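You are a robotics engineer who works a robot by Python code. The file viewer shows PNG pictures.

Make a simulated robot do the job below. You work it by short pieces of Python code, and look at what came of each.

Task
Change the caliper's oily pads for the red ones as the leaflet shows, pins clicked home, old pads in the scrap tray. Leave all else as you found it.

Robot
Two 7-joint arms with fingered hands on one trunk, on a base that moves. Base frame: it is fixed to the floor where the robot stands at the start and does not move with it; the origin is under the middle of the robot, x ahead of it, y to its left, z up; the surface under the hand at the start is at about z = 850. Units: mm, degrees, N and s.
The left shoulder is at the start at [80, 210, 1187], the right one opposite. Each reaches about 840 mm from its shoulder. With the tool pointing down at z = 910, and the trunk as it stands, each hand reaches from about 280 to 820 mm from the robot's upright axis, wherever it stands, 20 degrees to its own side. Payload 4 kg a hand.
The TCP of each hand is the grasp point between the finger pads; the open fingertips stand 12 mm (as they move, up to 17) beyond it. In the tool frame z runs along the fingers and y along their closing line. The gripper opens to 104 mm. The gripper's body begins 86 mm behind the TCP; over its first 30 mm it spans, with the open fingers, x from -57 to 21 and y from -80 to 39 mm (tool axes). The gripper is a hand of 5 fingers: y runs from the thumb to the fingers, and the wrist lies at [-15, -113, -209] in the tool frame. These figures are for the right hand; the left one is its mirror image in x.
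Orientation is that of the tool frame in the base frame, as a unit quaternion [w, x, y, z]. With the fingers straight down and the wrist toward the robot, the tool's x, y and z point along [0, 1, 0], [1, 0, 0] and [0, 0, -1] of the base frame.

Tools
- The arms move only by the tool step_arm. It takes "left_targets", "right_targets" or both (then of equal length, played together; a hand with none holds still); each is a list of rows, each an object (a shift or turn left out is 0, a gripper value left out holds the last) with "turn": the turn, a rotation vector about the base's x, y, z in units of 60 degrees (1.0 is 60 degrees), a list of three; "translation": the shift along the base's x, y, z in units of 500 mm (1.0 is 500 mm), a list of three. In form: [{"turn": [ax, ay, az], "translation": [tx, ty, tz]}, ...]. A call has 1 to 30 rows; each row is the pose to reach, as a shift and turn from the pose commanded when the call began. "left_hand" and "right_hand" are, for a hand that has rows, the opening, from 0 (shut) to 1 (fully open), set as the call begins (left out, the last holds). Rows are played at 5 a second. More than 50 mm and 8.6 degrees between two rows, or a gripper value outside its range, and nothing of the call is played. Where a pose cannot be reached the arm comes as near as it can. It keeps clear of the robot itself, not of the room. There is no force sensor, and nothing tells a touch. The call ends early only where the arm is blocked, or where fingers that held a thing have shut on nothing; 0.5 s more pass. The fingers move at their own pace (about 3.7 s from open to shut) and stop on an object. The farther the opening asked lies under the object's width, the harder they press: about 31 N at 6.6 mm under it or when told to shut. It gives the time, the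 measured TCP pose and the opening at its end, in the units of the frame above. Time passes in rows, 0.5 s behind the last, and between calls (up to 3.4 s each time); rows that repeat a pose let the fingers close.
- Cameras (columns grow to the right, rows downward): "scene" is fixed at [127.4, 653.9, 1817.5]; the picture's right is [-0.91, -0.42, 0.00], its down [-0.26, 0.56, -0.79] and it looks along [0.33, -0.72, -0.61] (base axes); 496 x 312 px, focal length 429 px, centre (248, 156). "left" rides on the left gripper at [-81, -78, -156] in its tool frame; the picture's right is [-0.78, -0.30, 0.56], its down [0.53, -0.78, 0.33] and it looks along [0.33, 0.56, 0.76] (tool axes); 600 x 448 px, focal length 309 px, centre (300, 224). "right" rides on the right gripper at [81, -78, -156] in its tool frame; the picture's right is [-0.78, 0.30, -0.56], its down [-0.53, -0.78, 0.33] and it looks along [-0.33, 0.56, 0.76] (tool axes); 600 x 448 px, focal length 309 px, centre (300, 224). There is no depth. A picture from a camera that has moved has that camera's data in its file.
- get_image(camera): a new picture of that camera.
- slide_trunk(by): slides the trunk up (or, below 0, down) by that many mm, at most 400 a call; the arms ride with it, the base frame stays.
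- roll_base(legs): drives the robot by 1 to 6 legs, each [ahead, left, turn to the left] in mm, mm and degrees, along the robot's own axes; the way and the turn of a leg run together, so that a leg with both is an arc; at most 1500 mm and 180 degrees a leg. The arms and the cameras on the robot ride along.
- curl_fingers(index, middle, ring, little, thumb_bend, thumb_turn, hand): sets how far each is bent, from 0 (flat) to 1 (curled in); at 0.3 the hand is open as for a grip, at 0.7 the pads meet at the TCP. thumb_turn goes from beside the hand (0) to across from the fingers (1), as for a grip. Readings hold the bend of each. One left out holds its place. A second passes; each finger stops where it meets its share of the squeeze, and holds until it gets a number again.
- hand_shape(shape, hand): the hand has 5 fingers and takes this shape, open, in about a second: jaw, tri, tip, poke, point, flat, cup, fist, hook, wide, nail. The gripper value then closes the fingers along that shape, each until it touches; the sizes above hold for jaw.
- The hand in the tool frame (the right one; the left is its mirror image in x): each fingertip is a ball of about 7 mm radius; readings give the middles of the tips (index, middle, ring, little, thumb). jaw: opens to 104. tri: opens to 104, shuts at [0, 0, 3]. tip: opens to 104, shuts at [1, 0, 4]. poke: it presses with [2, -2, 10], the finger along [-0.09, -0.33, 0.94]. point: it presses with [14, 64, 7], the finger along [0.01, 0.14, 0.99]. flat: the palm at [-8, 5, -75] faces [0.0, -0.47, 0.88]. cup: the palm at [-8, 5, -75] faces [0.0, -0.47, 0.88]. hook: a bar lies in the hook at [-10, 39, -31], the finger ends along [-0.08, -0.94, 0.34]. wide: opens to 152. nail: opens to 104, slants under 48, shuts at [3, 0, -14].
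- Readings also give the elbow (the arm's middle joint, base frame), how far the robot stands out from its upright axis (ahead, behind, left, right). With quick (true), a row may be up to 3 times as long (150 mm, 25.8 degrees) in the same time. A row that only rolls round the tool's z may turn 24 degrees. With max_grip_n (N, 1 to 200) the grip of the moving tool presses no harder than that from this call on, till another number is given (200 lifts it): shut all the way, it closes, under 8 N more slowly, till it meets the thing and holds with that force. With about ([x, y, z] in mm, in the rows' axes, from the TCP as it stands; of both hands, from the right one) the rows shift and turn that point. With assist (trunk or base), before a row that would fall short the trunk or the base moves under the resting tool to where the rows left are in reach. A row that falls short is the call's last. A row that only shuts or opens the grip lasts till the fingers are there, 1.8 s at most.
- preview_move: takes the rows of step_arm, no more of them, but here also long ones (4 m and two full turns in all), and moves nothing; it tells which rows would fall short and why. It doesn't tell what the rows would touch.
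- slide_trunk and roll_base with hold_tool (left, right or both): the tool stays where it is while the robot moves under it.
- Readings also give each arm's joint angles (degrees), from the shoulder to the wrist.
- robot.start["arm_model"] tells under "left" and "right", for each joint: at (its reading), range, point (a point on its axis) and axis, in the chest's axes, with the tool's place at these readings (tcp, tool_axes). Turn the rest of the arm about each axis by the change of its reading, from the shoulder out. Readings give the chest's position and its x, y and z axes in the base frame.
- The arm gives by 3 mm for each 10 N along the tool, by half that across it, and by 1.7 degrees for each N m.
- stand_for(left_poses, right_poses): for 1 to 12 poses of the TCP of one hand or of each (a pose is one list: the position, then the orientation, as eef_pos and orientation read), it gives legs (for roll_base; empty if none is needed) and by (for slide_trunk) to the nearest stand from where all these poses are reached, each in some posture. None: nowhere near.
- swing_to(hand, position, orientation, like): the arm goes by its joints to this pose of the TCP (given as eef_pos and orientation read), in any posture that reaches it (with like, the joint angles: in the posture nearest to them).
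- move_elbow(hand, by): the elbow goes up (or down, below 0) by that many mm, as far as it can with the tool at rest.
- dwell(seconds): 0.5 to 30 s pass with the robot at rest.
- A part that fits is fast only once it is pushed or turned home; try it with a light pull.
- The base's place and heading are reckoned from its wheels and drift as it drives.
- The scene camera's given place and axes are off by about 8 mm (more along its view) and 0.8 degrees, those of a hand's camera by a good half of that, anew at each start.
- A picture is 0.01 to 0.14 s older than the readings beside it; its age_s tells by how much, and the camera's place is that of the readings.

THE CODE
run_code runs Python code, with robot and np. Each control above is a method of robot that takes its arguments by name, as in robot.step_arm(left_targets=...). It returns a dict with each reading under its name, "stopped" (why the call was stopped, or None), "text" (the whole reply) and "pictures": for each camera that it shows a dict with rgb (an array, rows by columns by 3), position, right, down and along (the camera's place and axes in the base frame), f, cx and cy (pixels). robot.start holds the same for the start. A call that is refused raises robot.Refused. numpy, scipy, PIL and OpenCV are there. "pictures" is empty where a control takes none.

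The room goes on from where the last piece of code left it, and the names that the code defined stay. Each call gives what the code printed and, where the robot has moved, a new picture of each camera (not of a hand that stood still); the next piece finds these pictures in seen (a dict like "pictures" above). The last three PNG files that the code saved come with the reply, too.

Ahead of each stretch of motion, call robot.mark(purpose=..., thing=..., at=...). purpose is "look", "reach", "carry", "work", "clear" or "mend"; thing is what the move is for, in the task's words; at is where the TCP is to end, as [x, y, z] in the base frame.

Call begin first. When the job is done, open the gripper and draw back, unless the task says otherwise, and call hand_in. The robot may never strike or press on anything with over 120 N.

Request:
begin()

```text
The code runs in /workdir/runs/start0.
clock: 0.0
left_eef_pos: [567.6, -1.4, 1120.3]
left_orientation: [-0.001, 0.708, 0.707, 0.0]
left_grip_width: 103.8
left_shape: jaw
left_bend: [0.3, 0.3, 0.3, 0.3, 0.3, 0.97]
left_fingertips: [[-6.1, 57.3, 2.6], [10.7, 59.3, 4.8], [28.0, 59.9, -0.3], [42.6, 56.7, -18.6], [-0.4, -58.9, 1.9]]
left_joint angles: [-24.4, 70.4, -4.9, 77.5, -12.6, -113.7, 18.9]
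left_elbow: [334.3, 97.5, 1069.0]
right_eef_pos: [391.8, -444.0, 1088.6]
right_orientation: [-0.002, 0.707, 0.707, 0.0]
right_grip_width: 103.6
right_shape: jaw
right_bend: [0.3, 0.3, 0.3, 0.3, 0.3, 0.97]
right_fingertips: [[6.3, 57.6, 3.5], [-11.0, 59.3, 3.1], [-27.8, 58.9, -0.4], [-42.8, 56.9, -18.6], [-0.6, -58.6, 2.3]]
right_joint angles: [73.4, 61.6, -26.0, 104.7, 61.1, -115.4, -3.9]
right_elbow: [143.1, -458.2, 1028.9]
trunk travel left (down, up): [-562.0, 278.0]
robot x, y, heading: [1.9, 0.5, 0.1]
stands out: [644.0, 270.0, 294.0, 529.0]
chest position: [3.3, -2.0, 1186.8]
chest axes: [[1.0, 0.0, -0.0025], [0.0, 1.0, 0.0016], [0.0025, -0.0016, 1.0]]
at 0 s; pictures: scene, right, left
```

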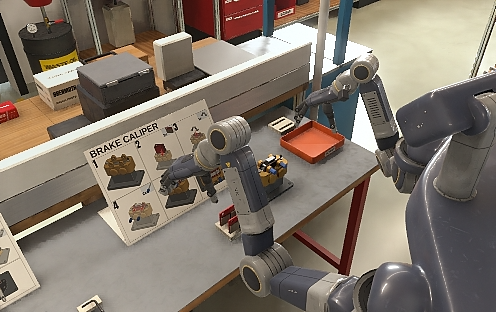

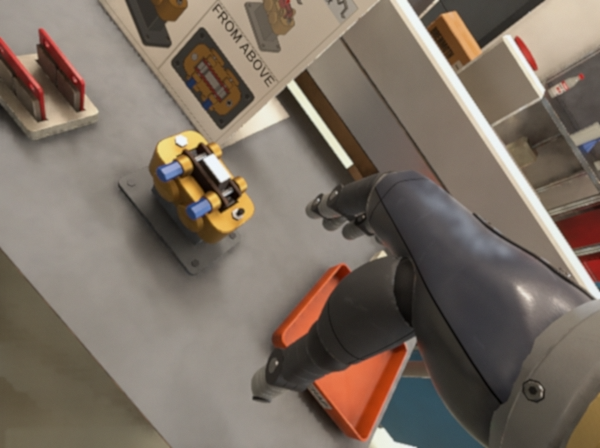

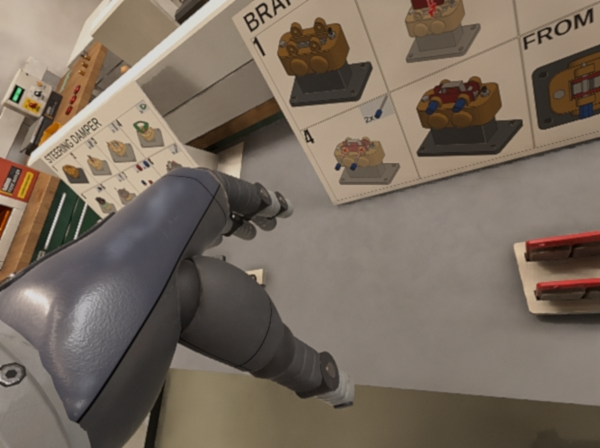

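```python
from PIL import Image
import os
print(os.getcwd())
print(robot.start.keys())
P=robot.start['pictures']
for k,p in P.items():
    print(k,{a:b for a,b in p.items() if a!='rgb'})
def crop(p,box,s,name):
    im=Image.fromarray(np.asarray(p['rgb']).astype(np.uint8)).crop(box)
    im=im.resize((int(im.width*s),int(im.height*s)),Image.LANCZOS); im.save(name)
crop(P['scene'],(70,70,380,270),4,'a.png')
crop(P['right'],(100,100,300,290),6,'b.png')
crop(P['left'],(230,0,600,220),4,'c.png')
print(robot.start['arm_model'])
```

```text
/workdir/runs/start0
dict_keys(['stopped', 'text', 'clock', 'left_eef_pos', 'left_orientation', 'left_grip_width', 'left_shape', 'left_bend', 'left_fingertips', 'left_joint angles', 'left_elbow', 'right_eef_pos', 'right_orientation', 'right_grip_width', 'right_shape', 'right_bend', 'right_fingertips', 'right_joint angles', 'right_elbow', 'trunk travel left (down, up)', 'robot x, y, heading', 'stands out', 'chest position', 'chest axes', 'pictures', 'arm_model'])
scene {'position': array([ 127.4,  653.9, 1817.5]), 'right': array([-0.9086, -0.4176,  0.    ]), 'down': array([-0.2551,  0.555 , -0.7918]), 'along': array([ 0.3307, -0.7194, -0.6108]), 'f': 428.6, 'cx': 248.0, 'cy': 156.0, 'age_s': 0.033}
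right {'position': array([ 314. , -363.9, 1245. ]), 'right': array([ 0.2971, -0.7766,  0.5555]), 'down': array([-0.777 , -0.5348, -0.332 ]), 'along': array([ 0.5549, -0.333 , -0.7624]), 'f': 308.9, 'cx': 300.0, 'cy': 224.0, 'age_s': 0.032}
left {'position': array([ 490.9,  -84.1, 1278.3]), 'right': array([-0.2971, -0.7752, -0.5576]), 'down': array([-0.7766,  0.5359, -0.3311]), 'along': array([ 0.5555,  0.3346, -0.7613]), 'f': 308.9, 'cx': 300.0, 'cy': 224.0, 'age_s': 0.033}
{'left': {'at': [-24.42, 70.36, -4.89, 77.48, -12.59, -113.69, 18.85], 'range': [[-107.0, 107.0], [-66.0, 124.0], [-147.0, 147.0], [2.0, 147.0], [-164.0, 164.0], [-115.0, 115.0], [-172.0, 172.0]], 'point': [[76.9, 212.0, 69.9], [77.0, 211.9, -0.1], [154.3, 176.8, -30.0], [329.2, 99.3, -118.8], [356.5, 77.7, -27.1], [447.7, 17.7, 145.2], [490.1, 17.6, 89.5]], 'axis': [[-0.0025, 0.0016, 1.0], [-0.4134, -0.9106, 0.0004], [-0.8584, 0.3899, 0.3333], [-0.4378, -0.8955, -0.08], [-0.4471, 0.294, -0.8448], [-0.2572, -0.9468, -0.1934], [-0.605, 0.0017, 0.7962]], 'slides': [False, False, False, False, False, False, False], 'tcp': [562.0, 2.3, -63.5], 'tool_axes': [[-0.0001, 1.0, -0.0022], [1.0, 0.0001, 0.004], [0.004, -0.0022, -1.0]]}, 'right': {'at': [73.4, 61.63, -25.98, 104.68, 61.14, -115.39, -3.87], 'range': [[-107.0, 107.0], [-66.0, 124.0], [-147.0, 147.0], [2.0, 147.0], [-164.0, 164.0], [-115.0, 115.0], [-172.0, 172.0]], 'point': [[76.9, -208.0, 70.6], [77.0, -208.1, 0.6], [99.8, -284.0, -42.0], [142.0, -455.6, -157.2], [178.4, -443.6, -66.9], [271.9, -455.8, 114.0], [314.2, -455.9, 58.2]], 'axis': [[0.0025, -0.0016, -1.0], [-0.9583, -0.2857, -0.0019], [0.2526, -0.844, -0.4732], [-0.8029, -0.4557, 0.3842], [0.4583, -0.0599, 0.8868], [-0.0538, -0.9978, -0.0395], [0.605, -0.0011, -0.7962]], 'slides': [False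, False, False, False, False, False, False], 'tcp': [386.2, -441.1, -94.8], 'tool_axes': [[0.0001, 1.0, -0.0013], [1.0, -0.0001, 0.004], [0.004, -0.0013, -1.0]]}}
at 0 s; pictures: a.png, b.png, c.png
```

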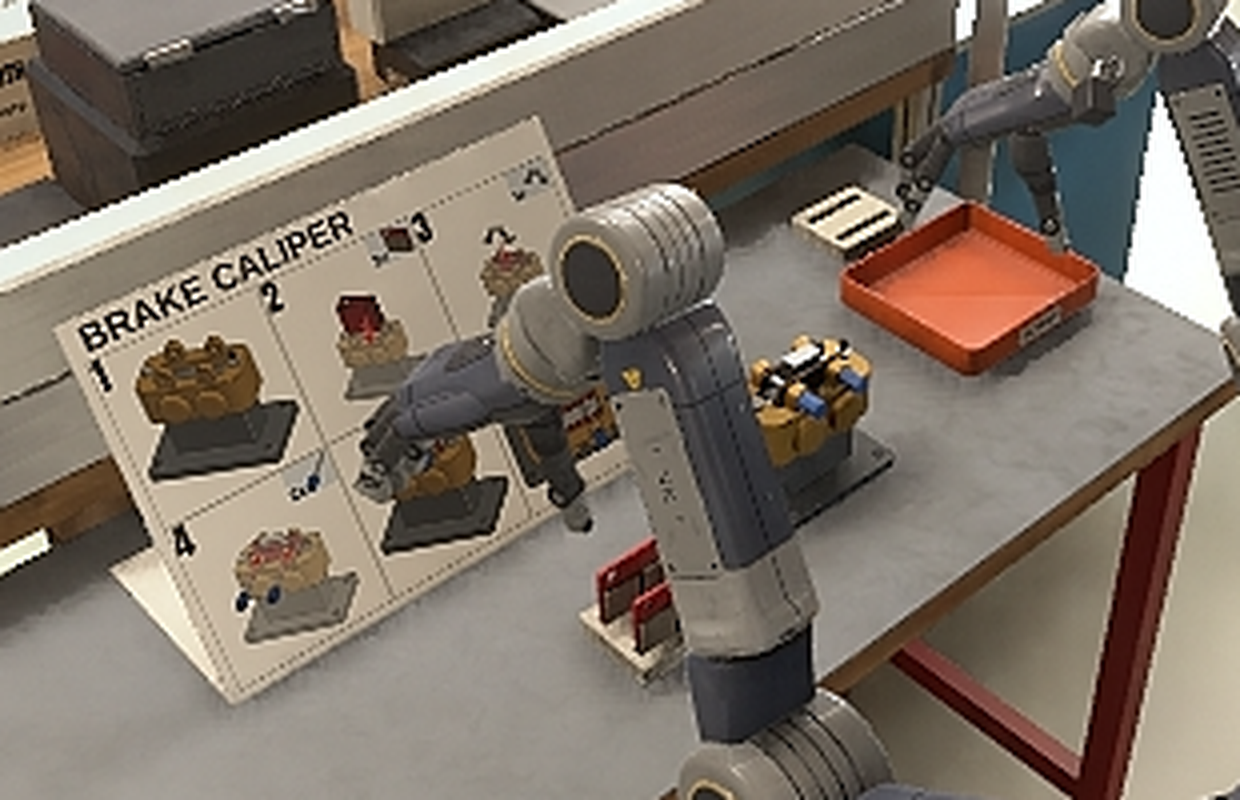

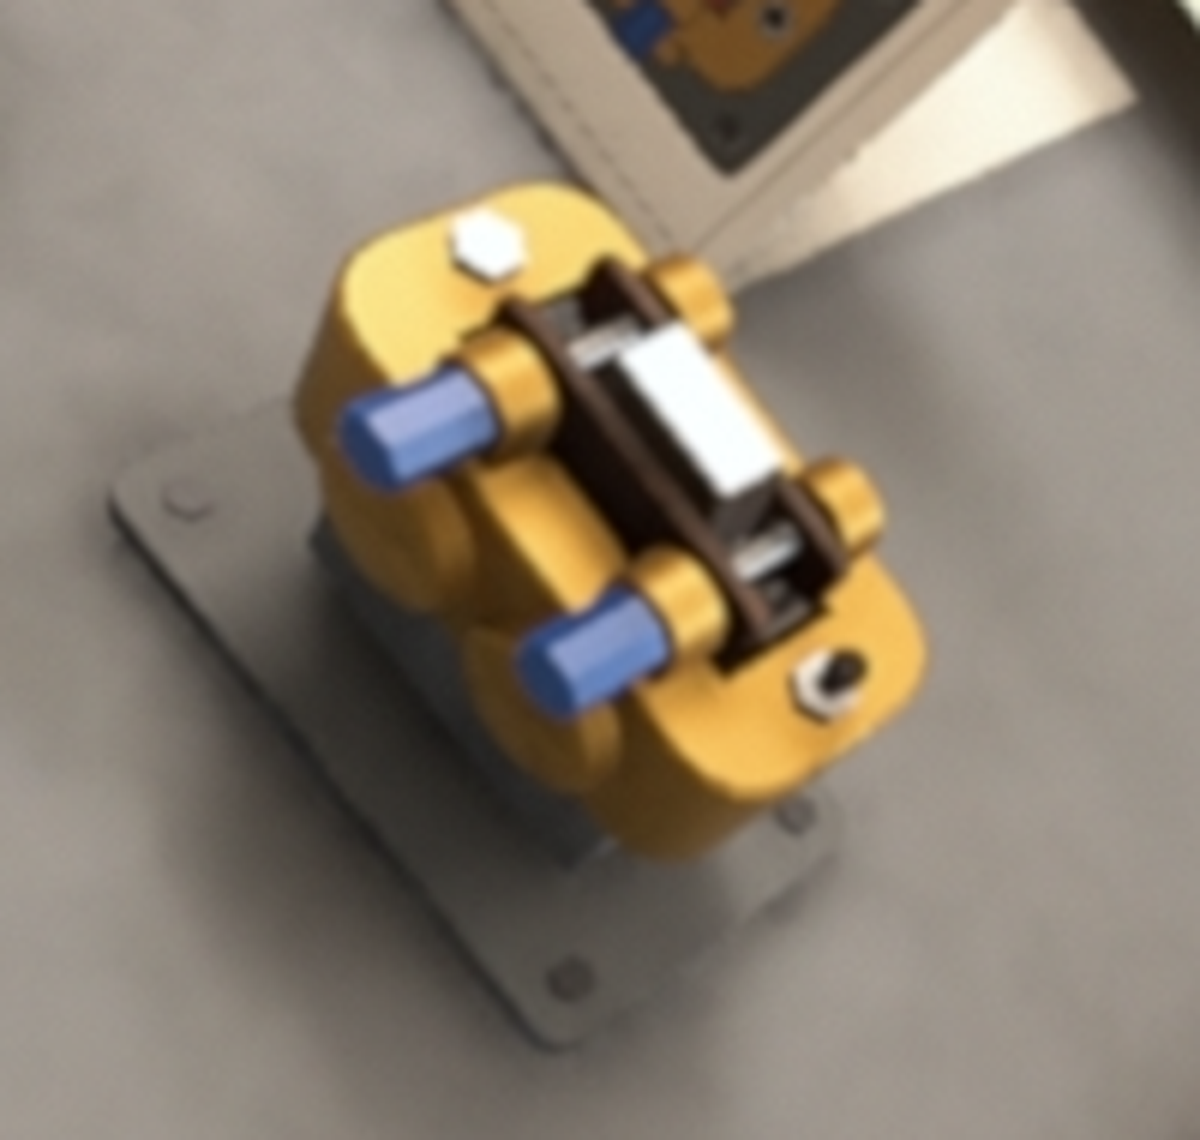

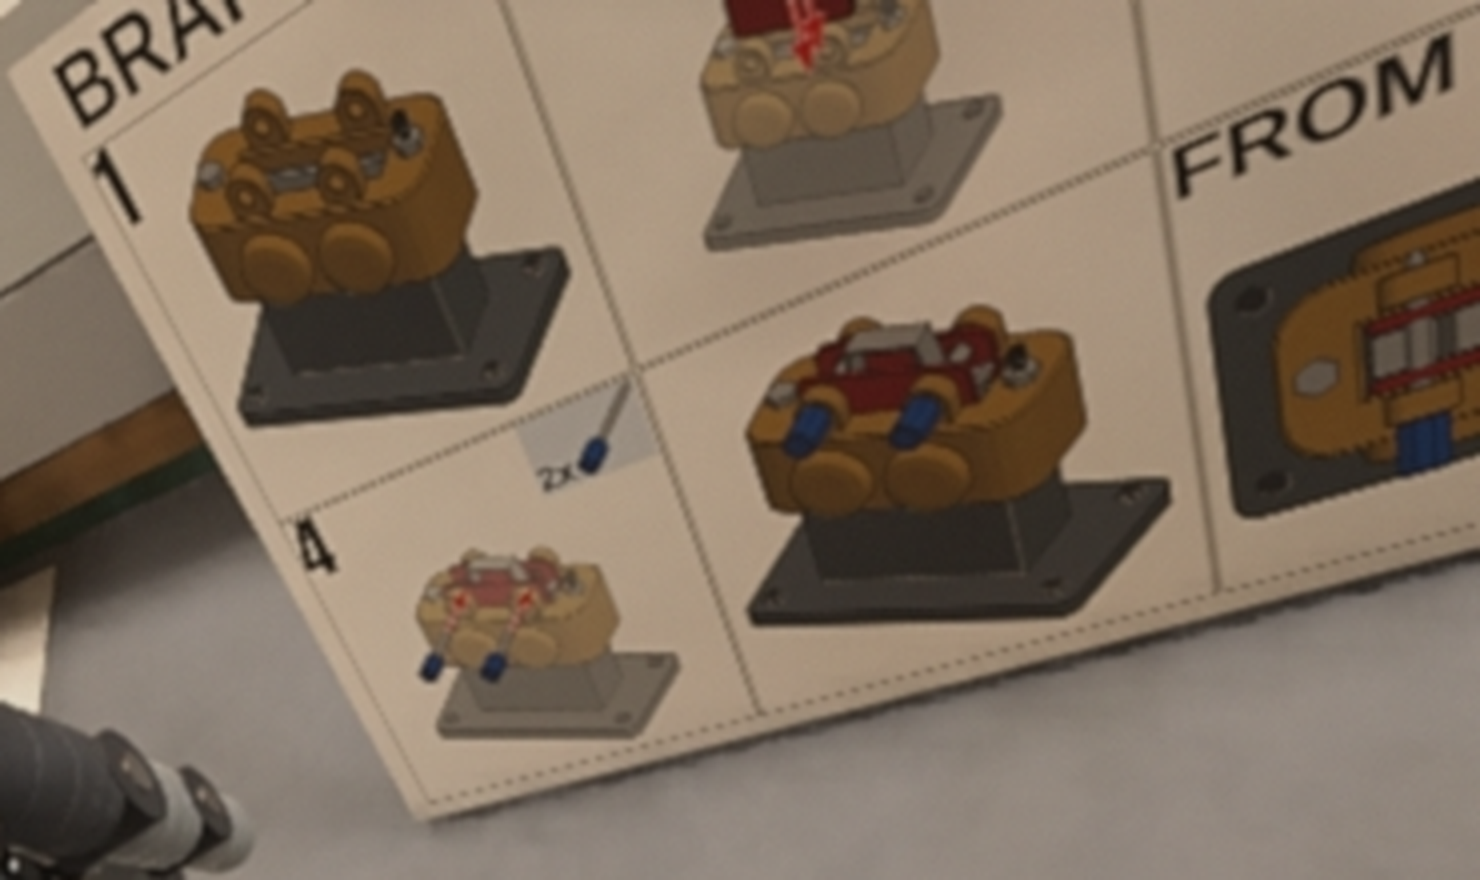

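```python
def ray(p,u,v):
    d=np.array(p['along'])+np.array(p['right'])*(u-p['cx'])/p['f']+np.array(p['down'])*(v-p['cy'])/p['f']
    return np.array(p['position'],float),d/np.linalg.norm(d)
def onz(p,u,v,z):
    o,d=ray(p,u,v); return o+d*(z-o[2])/d[2]
def proj(p,X):
    r=np.array(X,float)-p['position']; z=r@p['along']
    return np.stack([p['cx']+p['f']*(r@p['right'])/z,p['cy']+p['f']*(r@p['down'])/z],-1)
def tri(obs):
    A=np.zeros((3,3));b=np.zeros(3)
    for p,u,v in obs:
        o,d=ray(p,u,v);M=np.eye(3)-np.outer(d,d);A+=M;b+=M@o
    X=np.linalg.solve(A,b)
    return X.round(1),[ (proj(p,X)-[u,v]).round(1) for p,u,v in obs]
np.set_printoptions(suppress=True,precision=2)
crop(P['right'],(100,0,380,150),5,'a.png')
crop(P['right'],(0,10,130,160),7,'b.png')
crop(P['left'],(490,210,600,330),8,'c.png')
for uv in [(131.5,183),(195,263),(233,236)]:
    print(onz(P['right'],*uv,856))
print(tri([(P['right'],195,263),(P['scene'],70+880/4,70+456/4)]))
print(tri([(P['right'],192,212),(P['scene'],70+862/4,70+386/4)]))
print(tri([(P['right'],162,174),(P['scene'],70+818/4,70+408/4)]))
for uv in [(843,270),(970,205),(1098,265),(970,350)]:
    print('tray',onz(P['scene'],70+uv[0]/4,70+uv[1]/4,880))
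for uv in [(793,215),(853,187),(905,215),(850,250)]:
    print('pin rest',onz(P['scene'],70+uv[0]/4,70+uv[1]/4,860))
for uv in [(580,612),(645,677),(230,703),(1230,380),(830,680)]:
    print('x',onz(P['scene'],70+uv[0]/4,70+uv[1]/4,853))
```

```text
[ 502.9  -302.35  856.  ]
[ 453.37 -417.38  856.  ]
[ 513.88 -444.38  856.  ]
(array([ 461.1, -420.3,  834.5]), [array([ 0., -0.]), array([-0.,  0.])])
(array([ 467.8, -376.9,  942.6]), [array([-0.2,  0.3]), array([-0.1, -0.1])])
(array([ 487.2, -332.5,  945. ]), [array([ 0.8, -0.9]), array([0.3, 0.3])])
tray [ 570.09 -606.56  880.  ]
tray [ 495.55 -764.94  880.  ]
tray [ 352.48 -715.67  880.  ]
tray [ 422.4  -538.36  880.  ]
pin rest [ 660.62 -702.55  860.  ]
pin rest [ 624.27 -777.26  860.  ]
pin rest [ 557.51 -749.94  860.  ]
pin rest [ 585.66 -668.21  860.  ]
x [ 601.1  -134.54  853.  ]
x [526.85 -97.01 853.  ]
x [789.02  50.6  853.  ]
x [ 205.51 -628.03  853.  ]
x [ 402.11 -151.17  853.  ]
at 0 s; pictures: a.png, b.png, c.png
```

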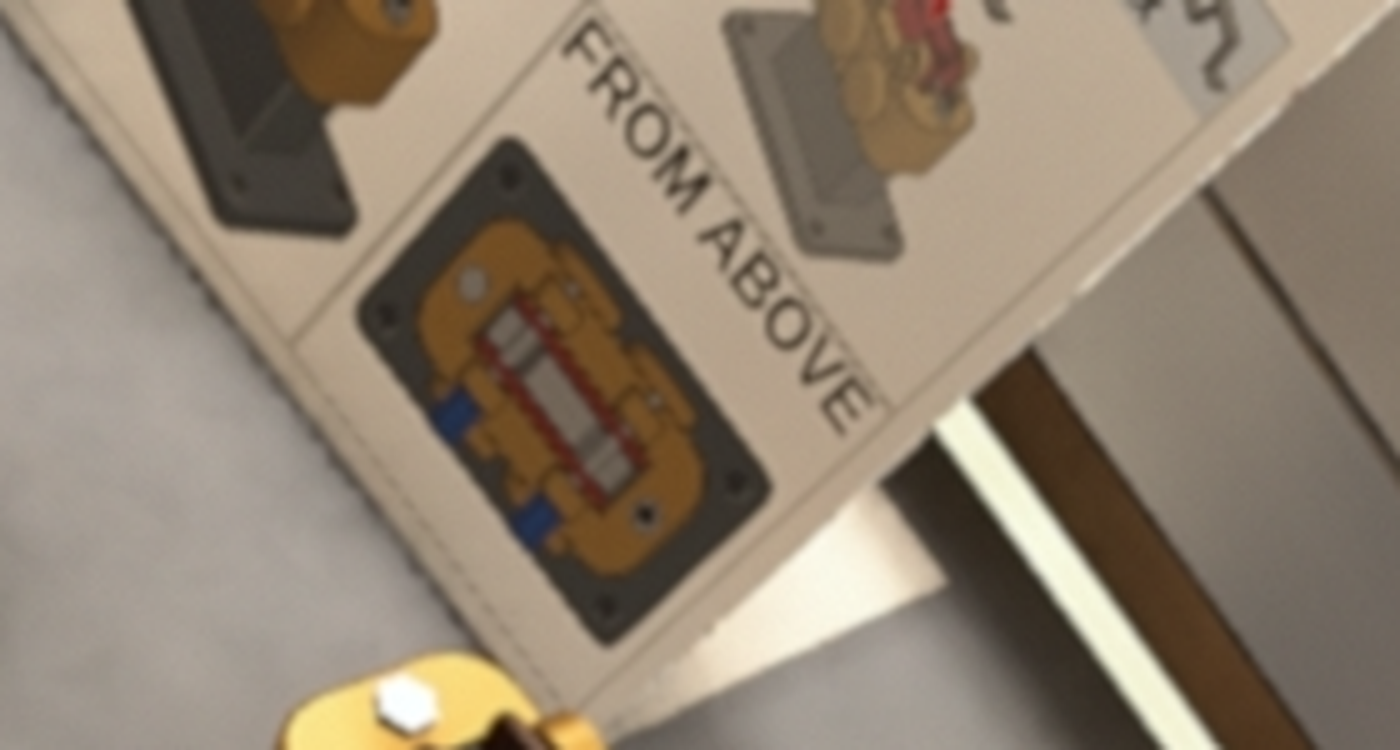

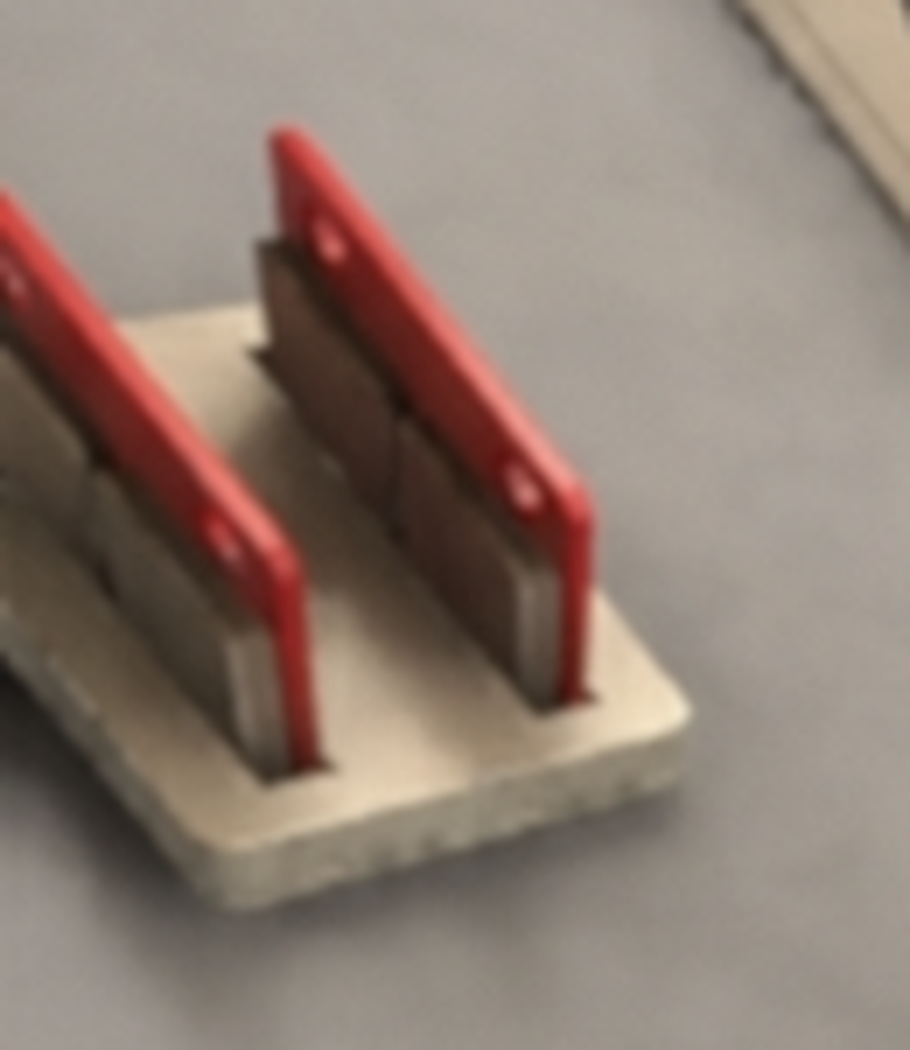

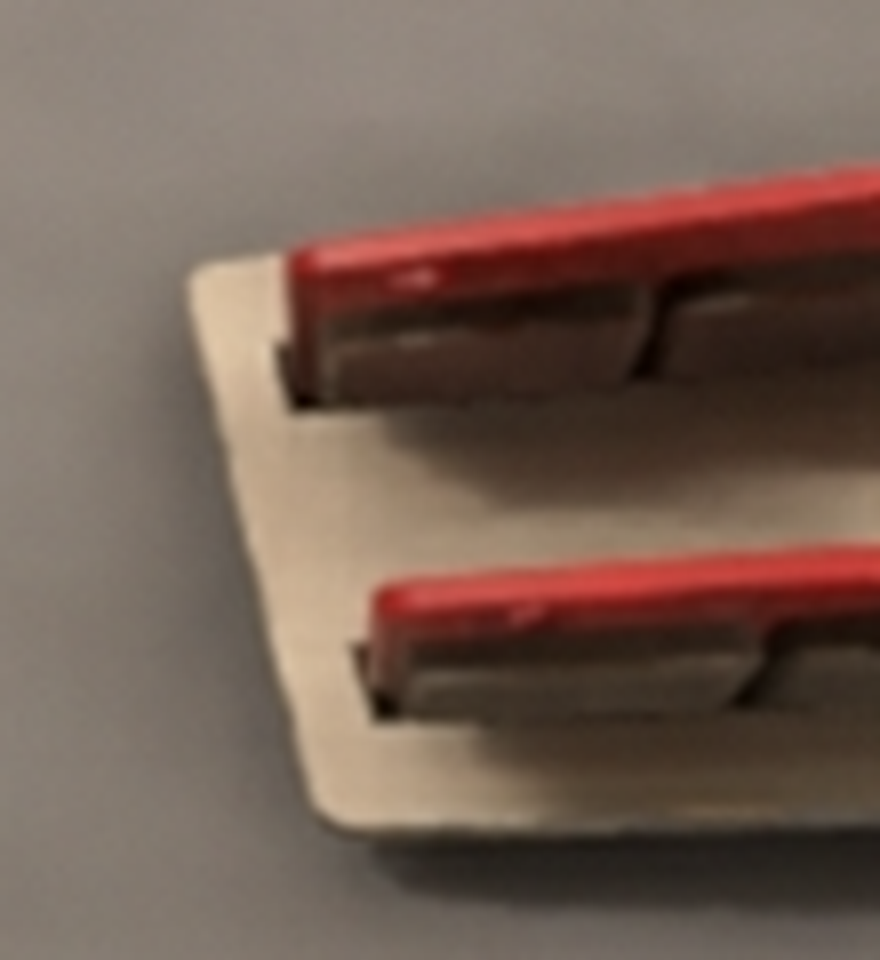

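```python
print(tri([(P['right'],40.7,28.6),(P['left'],527.5,241.9),(P['scene'],70+598/4,70+574/4)]))
print(tri([(P['right'],35.7,60),(P['left'],526.3,261)]))
print(tri([(P['right'],330/7,10+237/7),(P['left'],490+420/8,210+277/8)]))
print('leaflet corner',tri([(P['scene'],70+232/4,70+703/4),(P['left'],230+420/4,822/4)]))
print('leaflet TL',tri([(P['scene'],70+53/4,70+328/4),(P['left'],230+8/4,72/4)]))
print('leaflet BR',onz(P['right'],100+720/6,100+300/6,840))
for uv in [(0,248),(170,447)]: print('edge',onz(P['right'],*uv,840))
for uv in [(170,368),(599,402)]: print('edge',onz(P['left'],*uv,840))
from scipy.spatial.transform import Rotation as Rot, Slerp
from scipy.optimize import least_squares
AM=robot.start['arm_model']
def fk(h,q):
    m=AM[h];R=np.eye(3);t=np.zeros(3);pts=[]
    for i in range(7):
        p=np.array(m['point'][i]);a=np.array(m['axis'][i]);a=a/np.linalg.norm(a)
        pts.append(R@p+t)
        Ri=Rot.from_rotvec(a*np.radians(q[i]-m['at'][i])).as_matrix()
        t=t+R@(p-Ri@p);R=R@Ri
    return R@np.array(m['tcp'])+t,R@np.array(m['tool_axes']).T,np.array(pts)
print(fk('right',AM['right']['at'])[:2])
print(fk('right',[0,0,0,0,0,0,0]))
def q2R(q): return Rot.from_quat([q[1],q[2],q[3],q[0]]).as_matrix()
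def R2q(R):
    q=Rot.from_matrix(R).as_quat(); return [float(q[3]),float(q[0]),float(q[1]),float(q[2])]
crop(P['scene'],(250,100,360,200),10,'a.png')
crop(P['left'],(20,70,290,300),5,'b.png')
help(robot.preview_move)
```

```text
(array([ 585. , -143.4,  897.5]), [array([2.9, 2.8]), array([-6.8,  2.4]), array([ 0.9, -1.1])])
(array([ 574. , -141.6,  860.4]), [array([ 1.7, -0.3]), array([0.1, 1.5])])
(array([ 573.5, -157.1,  899.7]), [array([ 1.5, -0.2]), array([0. , 1.4])])
leaflet corner (array([805.2,  35.2, 830.4]), [array([-0.4, -0.4]), array([0.5, 0.8])])
leaflet TL (array([ 943.1,  -21.6, 1105. ]), [array([-0.5, -2.8]), array([2.1, 7. ])])
leaflet BR [ 639.33 -365.74  840.  ]
edge [ 376.84 -248.08  840.  ]
edge [ 271.05 -492.44  840.  ]
edge [695.9  502.03 840.  ]
edge [ 438.14 -115.52  840.  ]
(array([ 386.2, -441.1,  -94.8]), array([[ 0.,  1.,  0.],
       [ 1., -0., -0.],
       [-0.,  0., -1.]]))
(array([  43.72, -194.5 , -834.9 ]), array([[-0. ,  0.8, -0.6],
       [ 1. , -0. , -0. ],
       [-0. , -0.6, -0.8]]), array([[  76.9 , -208.  ,   70.6 ],
       [  77.04, -208.18,    0.6 ],
       [  77.24, -208.24,  -89.37],
       [  57.76, -208.64, -299.42],
       [  77.98, -208.79, -395.41],
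       [  78.45, -209.11, -599.41],
       [  78.54, -209.24, -669.43]]))
Help on function call in module __main__:

call(**given)
at 0 s; pictures: a.png, b.png
```

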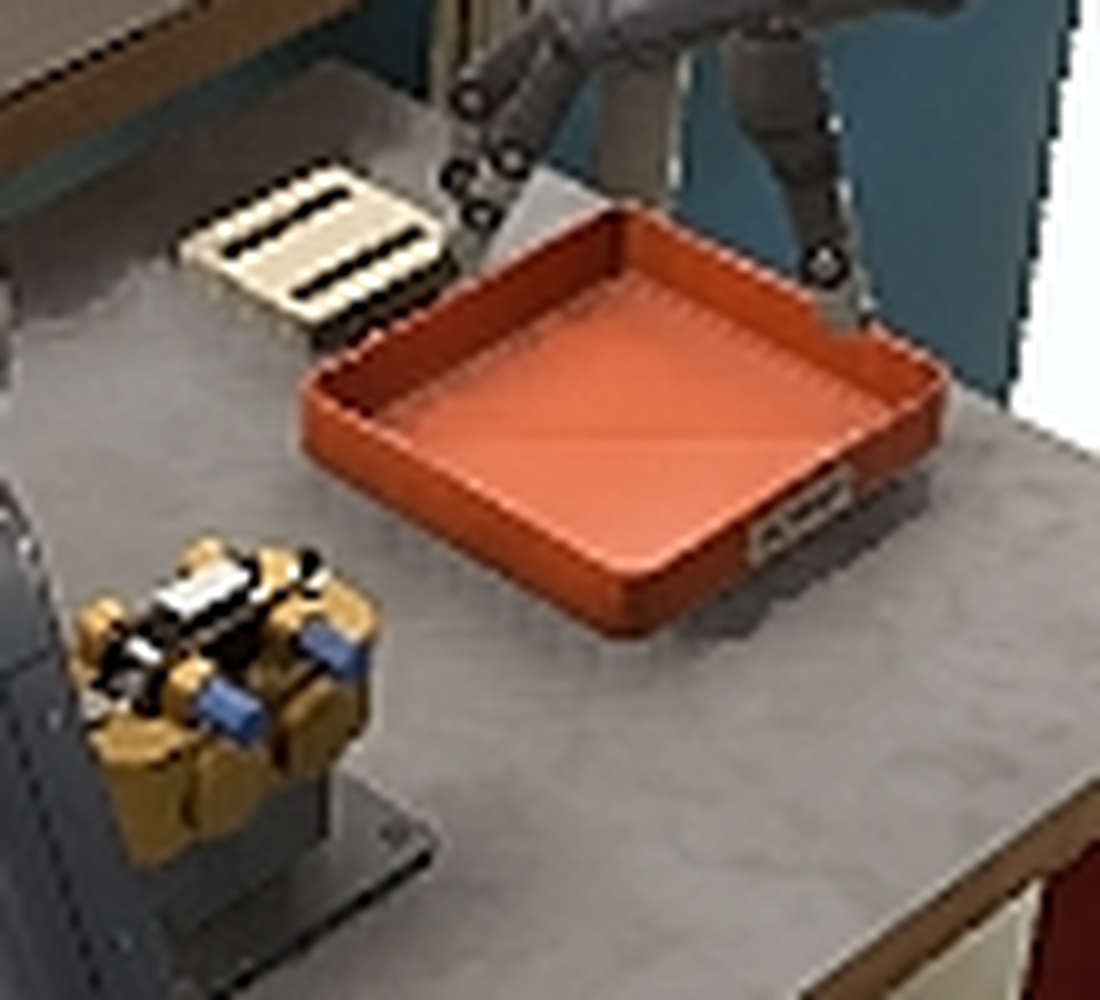

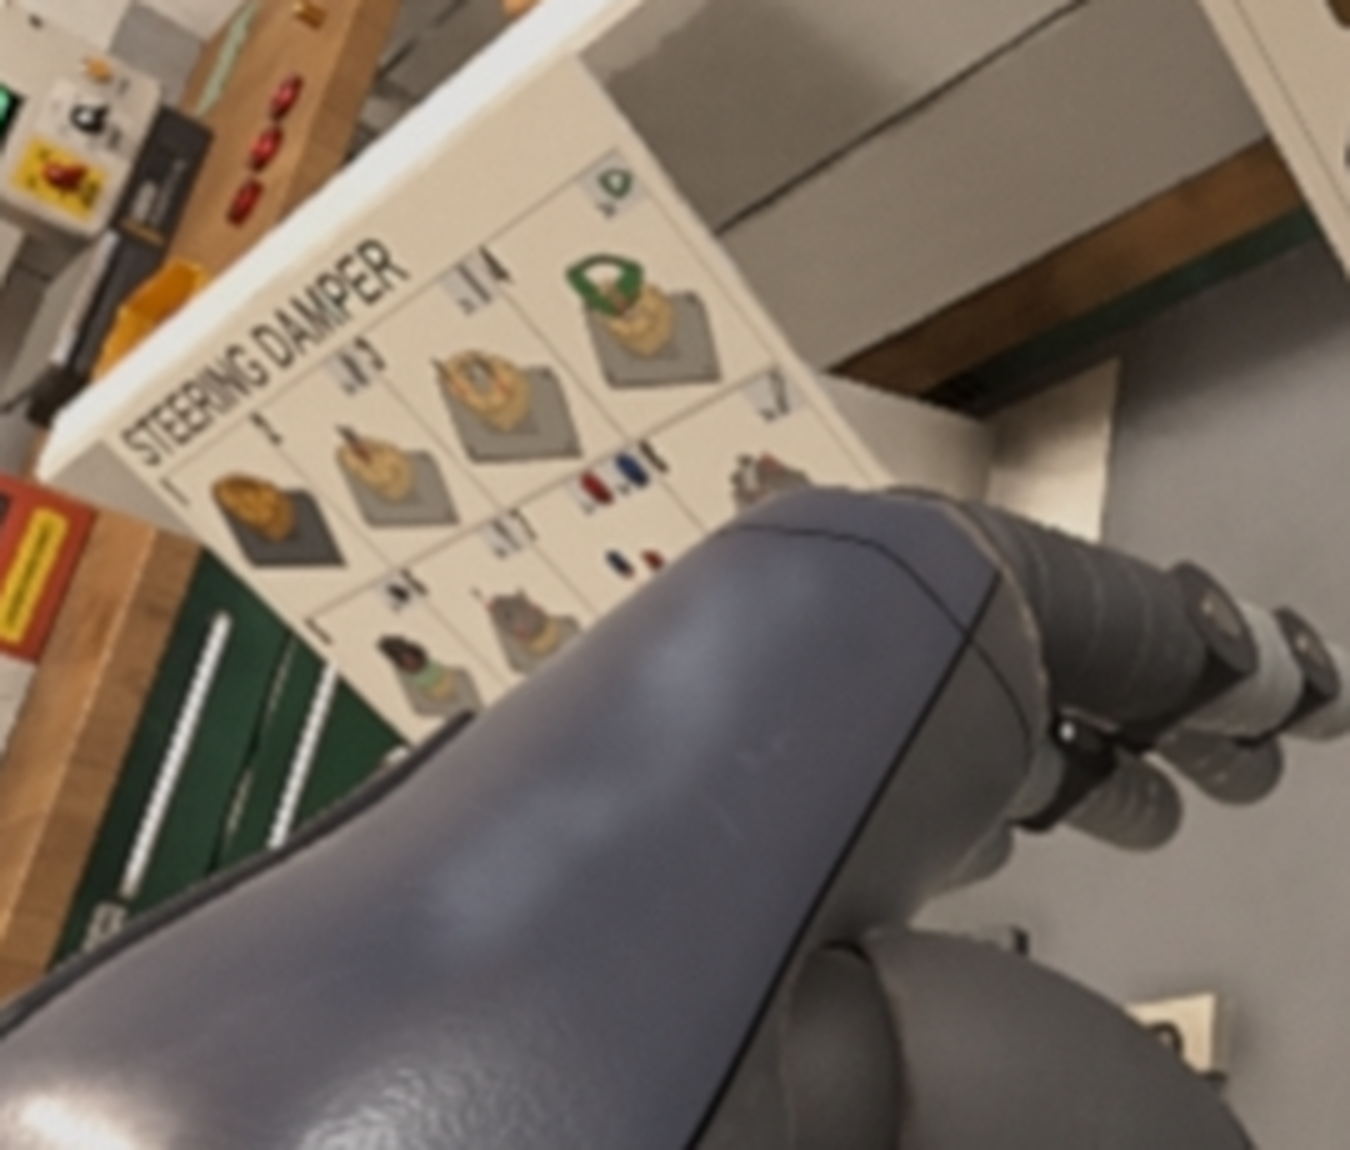

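```python
ang=np.radians(-23.3)
n=np.array([np.cos(ang),np.sin(ang),0]);t=np.array([-n[1],n[0],0]);up=np.array([0,0,1.])
C=np.array([508,-368,948.])
def Ryz(y,z):
    z=np.array(z,float);z/=np.linalg.norm(z);y=np.array(y,float);y=y-z*(y@z);y/=np.linalg.norm(y)
    return np.stack([np.cross(y,z),y,z],1)
def rv(a,deg): return Rot.from_rotvec(np.array(a,float)/np.linalg.norm(a)*np.radians(deg)).as_matrix()
def _rod(a,th):
    K=np.array([[0,-a[2],a[1]],[a[2],0,-a[0]],[-a[1],a[0],0]]);return np.eye(3)+np.sin(th)*K+(1-np.cos(th))*K@K
AMn={h:(np.array(AM[h]['point']),np.array(AM[h]['axis'])/np.linalg.norm(AM[h]['axis'],axis=1)[:,None],np.array(AM[h]['at']),np.array(AM[h]['range']),np.array(AM[h]['tcp']),np.array(AM[h]['tool_axes']).T) for h in AM}
def fkJ(h,q):
    Pn,An,at,rg,tcp,TA=AMn[h];R=np.eye(3);tt=np.zeros(3);pts=[];ax=[]
    for i in range(7):
        pts.append(R@Pn[i]+tt);ax.append(R@An[i]);Ri=_rod(An[i],np.radians(q[i]-at[i]))
        tt=tt+R@(Pn[i]-Ri@Pn[i]);R=R@Ri
    p=R@tcp+tt;pts=np.array(pts);ax=np.array(ax)
    return p,R@TA,np.vstack([np.cross(ax,p-pts).T/300,ax.T]),pts
def ik(h,p,R,q0,it=80,center=True):
    rg=AMn[h][3];q=np.array(q0,float)
    for k in range(it):
        pp,RR,J,pts=fkJ(h,q)
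        e=np.r_[(p-pp)/300,Rot.from_matrix(R@RR.T).as_rotvec()]
        Jp=J.T@np.linalg.inv(J@J.T+1e-3*np.eye(6))
        g=(np.exp(-(q-rg[:,0])/15)-np.exp(-(rg[:,1]-q)/15))*0.4 if (center and k<it-10) else np.zeros(7)
        dq=Jp@e+(np.eye(7)-Jp@J)@g
        dq*=min(1,0.3/max(1e-9,np.abs(dq).max()))
        q=np.clip(q+np.degrees(dq),rg[:,0],rg[:,1])
    return q,np.linalg.norm(e)*300,min((q-rg[:,0]).min(),(rg[:,1]-q).min()),pts
poses={'Rpin':('right',C-35*n-24*t,Ryz(t,-up)),'Rpinout':('right',C-110*n-24*t,Ryz(t,-up)),
'RpinL':('right',C-35*n+24*t,Ryz(t,-up)),
'Lpin':('left',C-35*n+24*t,Ryz(-t,-up)),'Lpinout':('left',C-110*n+24*t,Ryz(-t,-up)),
'Rpad':('right',C,Ryz(n,-up)),'Rpadup':('right',C+70*up,Ryz(n,-up)),'Rtray':('right',np.array([470,-660,900.]),Ryz(n,-up)),
'Rrack':('right',np.array([566,-176,900.]),Ryz(n,-up)),'Rrackrev':('right',np.array([529,-160,900.]),Ryz(-n,-up)),
'Rpadrev':('right',C,Ryz(-n,-up)),'Rpadrevup':('right',C+70*up,Ryz(-n,-up)),
'Lrackrev':('left',np.array([529,-160,900.]),Ryz(-n,-up)),'Lpad':('left',C,Ryz(n,-up))}
def test(bn,bt,hd,dz):
    Rb=rv(up,hd);b=bn*n+bt*t+np.array([0,0,1187+dz]);print('stand',bn,bt,hd,dz)
    for k,(h,p,R) in poses.items():
        best=None
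        for q0 in ([30,50,-20,80,40,-80,0],[30,60,-70,60,80,-80,-100],[30,60,-70,60,80,-80,100]):
            r=ik(h,Rb.T@(p-b),Rb.T@R,q0)
            sc=r[2]-10*r[1]
            if best is None or sc>best[0]: best=(sc,r)
        r=best[1];print('  ',k,r[0].round(0),round(r[1],1),round(r[2]),r[3][3].round(0))
test(100,-100,-23.3,200)
test(100,0,-23.3,200)
test(0,0,0,200)
```

```text
stand 100 -100 -23.3 200
   Rpin [ 34.  48. -81.  68.  82. -64. -67.] 0.0 51 [ 250. -350. -201.]
   Rpinout [ 50.  43. -93.  86.  74. -63. -59.] 0.0 52 [ 195. -377. -218.]
   RpinL [ 26.  48. -79.  66.  80. -61. -62.] 0.0 54 [ 267. -324. -201.]
   Lpin [ 21.  49. -78.  64.  79. -60. -59.] 0.0 55 [ 278.  310. -201.]
   Lpinout [ 33.  42. -88.  82.  69. -59. -49.] 0.0 56 [ 235.  339. -222.]
   Rpad [ 26.  44. -91.  82.  11. -67.  68.] 0.0 48 [ 258. -317. -213.]
   Rpadup [ 25.  57. -93.  91.  22. -75.  73.] 0.0 40 [ 297. -335. -160.]
   Rtray [ 45.  35. -53.  58.  29. -45.  -3.] 0.0 56 [ 180. -335. -252.]
   Rrack [-24.  53. -81.  44.  18. -63.  88.] 0.0 42 [ 302. -128. -182.]
   Rrackrev [ -56.   79.  -49.    2.   76.  -90. -166.] 358.3 0 [251.  28. -67.]
   Rpadrev [ -30.   71.  -73.    2.   86. -103. -172.] 167.0 0 [ 331.  -83. -102.]
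   Rpadrevup [ -19.   75.  -79.    2.   90. -110. -162.] 22.6 0 [ 355. -131.  -83.]
   Lrackrev [  11.   62. -101.   33.   98.  -95. -157.] 0.0 15 [ 335.  284. -137.]
   Lpad [  7.  50. -88.  73.  14. -70.  78.] 0.0 45 [ 301.  260. -194.]
stand 100 0 -23.3 200
   Rpin [ 48.  51. -84.  67.  88. -70. -80.] 0.0 45 [ 218. -392. -190.]
   Rpinout [ 65.  48. -97.  85.  84. -67. -74.] 0.0 42 [ 156. -420. -197.]
   RpinL [ 42.  49. -83.  68.  85. -67. -74.] 0.0 48 [ 232. -374. -197.]
   Lpin [ -4.  45. -52.  53.  64. -62. -56.] 0.0 51 [ 280.  213. -222.]
   Lpinout [ 10.  46. -81.  72.  67. -52. -38.] 0.0 63 [ 284.  269. -211.]
   Rpad [ 49.  41. -95.  89.  12. -61.  53.] 0.0 52 [ 192. -371. -224.]
   Rpadup [ 47.  53. -95.  98.  23. -69.  58.] 0.0 46 [ 227. -399. -177.]
   Rtray [ 55.  50. -74.  45.  60. -36. -15.] 0.0 43 [ 191. -403. -198.]
   Rrack [-14.  26. -43.  66. -14. -65.  61.] 0.0 50 [ 196. -194. -275.]
   Rrackrev [ -42.   68.  -68.    2.   89.  -96. -165.] 194.5 0 [ 292.  -36. -120.]
   Rpadrev [ -10.   67.  -80.    2.   85. -104. -172.] 23.3 0 [ 352. -181. -117.]
   Rpadrevup [   3.   76. -103.   24.  110. -107. -159.] 0.0 8 [ 368. -245.  -66.]
   Lrackrev [  -7.   61.  -89.   21.   95.  -96. -153.] 0.0 19 [ 339.  200. -147.]
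   Lpad [-16.  57. -83.  54.  21. -68.  84.] 0.0 47 [ 322.  162. -166.]
stand 0 0 0 200
   Rpin [ 69.  51. -75.  57.  88. -76. -88.] 0.0 38 [ 142. -431. -191.]
   Rpinout [ 78.  29. -56.  77.  61. -93. -88.] 0.0 22 [  90. -344. -267.]
   RpinL [ 65.  51. -78.  60.  88. -71. -82.] 0.0 42 [ 157. -427. -189.]
   Lpin [ -54.   86.  -30.    2.   83.  -57. -108.] 250.9 0 [273.  -7. -63.]
   Lpinout [-49.  70. -47.   2.  90. -59. -89.] 184.8 0 [258.  -9. -94.]
   Rpad [ 51.  16. -37.  85.   3. -62.  11.] 0.0 53 [ 111. -269. -292.]
   Rpadup [ 53.  22. -41.  94.   7. -74.  13.] 0.0 41 [ 126. -296. -283.]
   Rtray [ 68.  55. -63.  24.  74. -36. -37.] 0.0 22 [ 149. -438. -179.]
   Rrack [ 11.  22. -31.  68. -15. -60.  48.] 0.0 55 [ 170. -238. -284.]
   Rrackrev [ -12.   71.  -49.    2.   67.  -93. -167.] 186.6 0 [ 354. -168. -110.]
   Rpadrev [  11.   70.  -78.    2.   82. -103. -172.] 101.4 0 [ 350. -276. -106.]
   Rpadrevup [  23.   74.  -92.    8.   95. -111. -172.] 0.0 0 [ 334. -342.  -79.]
   Lrackrev [ -71.   75.  -73.    2.   87. -100. -172.] 427.5 0 [188. -55. -83.]
   Lpad [-63.  71. -80.   2.  55. -37.  47.] 330.2 0 [179. -56. -92.]
at 0 s; pictures: none, as the robot has not moved
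```

```python
robot.mark(purpose="reach",thing="caliper",at=[480,-390,1090])
r=robot.slide_trunk(by=190,hold_tool='both');print(r['text'])
r=robot.roll_base(legs=[[78,-119,-23.3]]);print(r['text'])
```

```text
clock: 3.4
left_eef_pos: [568.0, -1.3, 1119.8]
left_orientation: [-0.001, 0.708, 0.707, 0.0]
left_grip_width: 103.8
left_shape: jaw
left_bend: [0.3, 0.3, 0.3, 0.3, 0.3, 0.97]
left_fingertips: [[-6.1, 57.3, 2.6], [10.7, 59.3, 4.8], [28.0, 59.9, -0.3], [42.6, 56.7, -18.6], [-0.4, -58.9, 1.9]]
left_joint angles: [-23.7, 42.5, -5.9, 83.1, -13.2, -92.4, 24.8]
left_elbow: [252.4, 133.8, 1143.7]
right_eef_pos: [392.0, -444.0, 1088.3]
right_orientation: [-0.002, 0.707, 0.707, 0.0]
right_grip_width: 103.6
right_shape: jaw
right_bend: [0.3, 0.3, 0.3, 0.3, 0.3, 0.97]
right_fingertips: [[6.3, 57.6, 3.5], [-11.0, 59.3, 3.1], [-27.8, 58.9, -0.4], [-42.8, 56.9, -18.6], [-0.6, -58.6, 2.3]]
right_joint angles: [83.5, 28.2, -39.6, 106.9, 41.8, -94.7, -26.2]
right_elbow: [83.9, -343.7, 1105.8]
trunk travel left (down, up): [-752.0, 88.0]
robot x, y, heading: [1.9, 0.5, 0.1]
stands out: [644.0, 270.0, 293.0, 507.0]
chest position: [2.8, -2.3, 1375.2]
chest axes: [[1.0, 0.0, -0.0022], [0.0, 1.0, 0.0013], [0.0022, -0.0013, 1.0]]
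clock: 5.6
left_eef_pos: [573.5, -356.6, 1120.7]
left_orientation: [-0.001, 0.835, 0.55, 0.001]
left_grip_width: 103.8
left_shape: jaw
left_bend: [0.3, 0.3, 0.3, 0.3, 0.3, 0.97]
left_fingertips: [[-6.1, 57.3, 2.6], [10.7, 59.3, 4.8], [28.0, 59.9, -0.3], [42.6, 56.7, -18.6], [-0.4, -58.9, 1.9]]
left_joint angles: [-23.7, 42.6, -6.0, 83.2, -13.2, -92.5, 24.7]
left_elbow: [337.3, -105.0, 1140.0]
right_eef_pos: [236.2, -694.0, 1087.9]
right_orientation: [-0.002, 0.835, 0.55, 0.001]
right_grip_width: 103.6
right_shape: jaw
right_bend: [0.3, 0.3, 0.3, 0.3, 0.3, 0.97]
right_fingertips: [[6.3, 57.6, 3.5], [-11.0, 59.3, 3.1], [-27.8, 58.9, -0.4], [-42.8, 56.9, -18.6], [-0.6, -58.6, 2.3]]
right_joint angles: [83.5, 28.2, -39.6, 106.9, 41.8, -94.8, -26.1]
right_elbow: [-6.7, -475.5, 1102.3]
trunk travel left (down, up): [-750.0, 90.0]
robot x, y, heading: [53.1, -130.9, -23.5]
stands out: [644.0, 270.0, 292.0, 508.0]
chest position: [54.0, -134.8, 1375.7]
chest axes: [[0.9186, -0.3952, -0.0025], [0.3952, 0.9186, 0.0021], [0.0014, -0.0029, 1.0]]
at 6 s; pictures: scene, right, left
```

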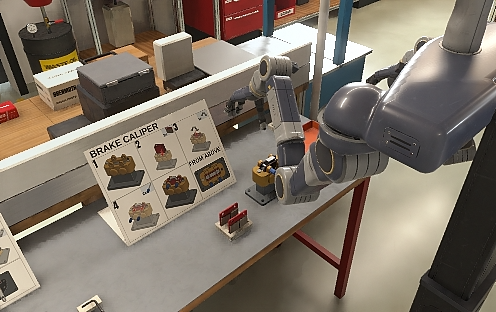

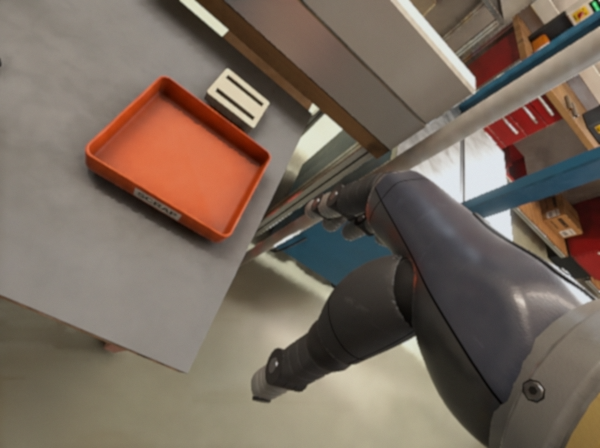

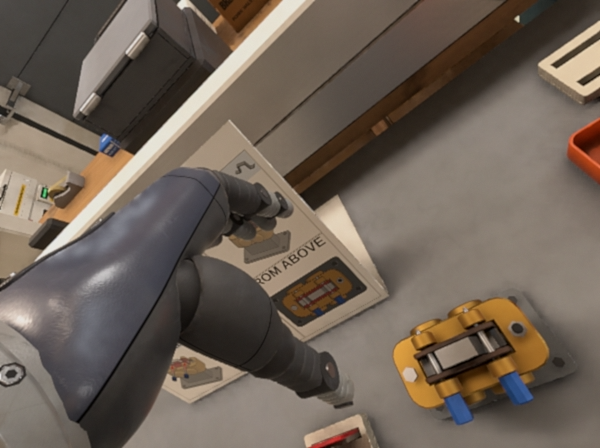

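```python
import cv2
from PIL import ImageDraw
S=r
LOG={}
def snap(name,cam,N=4):
    global S
    rs=[robot.get_image(camera=cam) for i in range(N)]
    p=dict(rs[-1]['pictures'][cam]);p['rgb']=np.mean([np.asarray(x['pictures'][cam]['rgb'],float) for x in rs],0)
    if 'left_eef_pos' in rs[-1]: S=rs[-1]
    p['cam']=cam
    if cam!='scene':
        p['tcp']=np.array(S[cam+'_eef_pos'],float);p['R']=q2R(S[cam+'_orientation']);p['tips']=np.array(S[cam+'_fingertips'])
    LOG[name]=p;return p
def zoom(p,box,s,name,grid=10,gamma=0.8,pts=None,lines=None):
    a=(255*(np.asarray(p['rgb'],float)/255)**gamma).clip(0,255).astype(np.uint8)
    im=Image.fromarray(a).crop(box);im=im.resize((int(im.width*s),int(im.height*s)),Image.BICUBIC)
    d=ImageDraw.Draw(im)
    if grid:
        for u in range((box[0]//grid+1)*grid,box[2],grid):
            d.line([((u-box[0])*s,0),((u-box[0])*s,8)],fill='lime');d.text(((u-box[0])*s+2,8),str(u),fill='lime')
        for v in range((box[1]//grid+1)*grid,box[3],grid):
            d.line([(0,(v-box[1])*s),(8,(v-box[1])*s)],fill='lime');d.text((10,(v-box[1])*s-5),str(v),fill='lime')
    if pts is not None:
        for u,v in pts:
            x,y=(u-box[0])*s,(v-box[1])*s;d.ellipse([x-3,y-3,x+3,y+3],outline='magenta')
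    if lines is not None:
        for L in lines:
            d.line([((u-box[0])*s,(v-box[1])*s) for u,v in L],fill='lime')
    im.save(name)
for h in ('left','right'):
    p=dict(P[h]);p['cam']=h;p['tcp']=np.array(robot.start[h+'_eef_pos']);p['R']=q2R(robot.start[h+'_orientation']);LOG[h[0].upper()+'0']=p
p=snap('L1','left');print(S['clock'],{a:b for a,b in p.items() if a!='rgb'})
snap('R1','right',1);snap('S1','scene',1)
for k in ('L0','L1','R0','R1'):
    q=LOG[k];print(k,q['R'].T@(q['position']-q['tcp']),(q['R'].T@q['along']).round(4).tolist())
zoom(p,(380,280,590,435),7,'a.png')
zoom(LOG['S1'],(80,95,245,250),7,'b.png')
zoom(p,(215,140,390,345),5,'c.png')
```

```text
5.6 {'position': array([ 470.5, -403.3, 1277.2]), 'right': array([-0.58, -0.59, -0.56]), 'down': array([-0.5 ,  0.8 , -0.33]), 'along': array([ 0.64,  0.09, -0.76]), 'f': 308.9, 'cx': 300.0, 'cy': 224.0, 'age_s': 0.019, 'cam': 'left', 'tcp': array([ 573.5, -356.6, 1120.7]), 'R': array([[ 0.39,  0.92,  0.  ],
       [ 0.92, -0.39,  0.  ],
       [ 0.  , -0.  , -1.  ]]), 'tips': array([[ -6.1,  57.3,   2.6],
       [ 10.7,  59.3,   4.8],
       [ 28. ,  59.9,  -0.3],
       [ 42.6,  56.7, -18.6],
       [ -0.4, -58.9,   1.9]])}
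L0 [ -82.59  -76.81 -158.01] [0.3343, 0.5561, 0.761]
L1 [ -83.14  -76.28 -156.69] [0.3346, 0.555, 0.7615]
R0 [  80.54  -78.24 -155.95] [-0.3352, 0.5571, 0.7599]
R1 [  79.59  -77.94 -155.42] [-0.3352, 0.5557, 0.7608]
at 6 s; pictures: a.png, b.png, c.png
```

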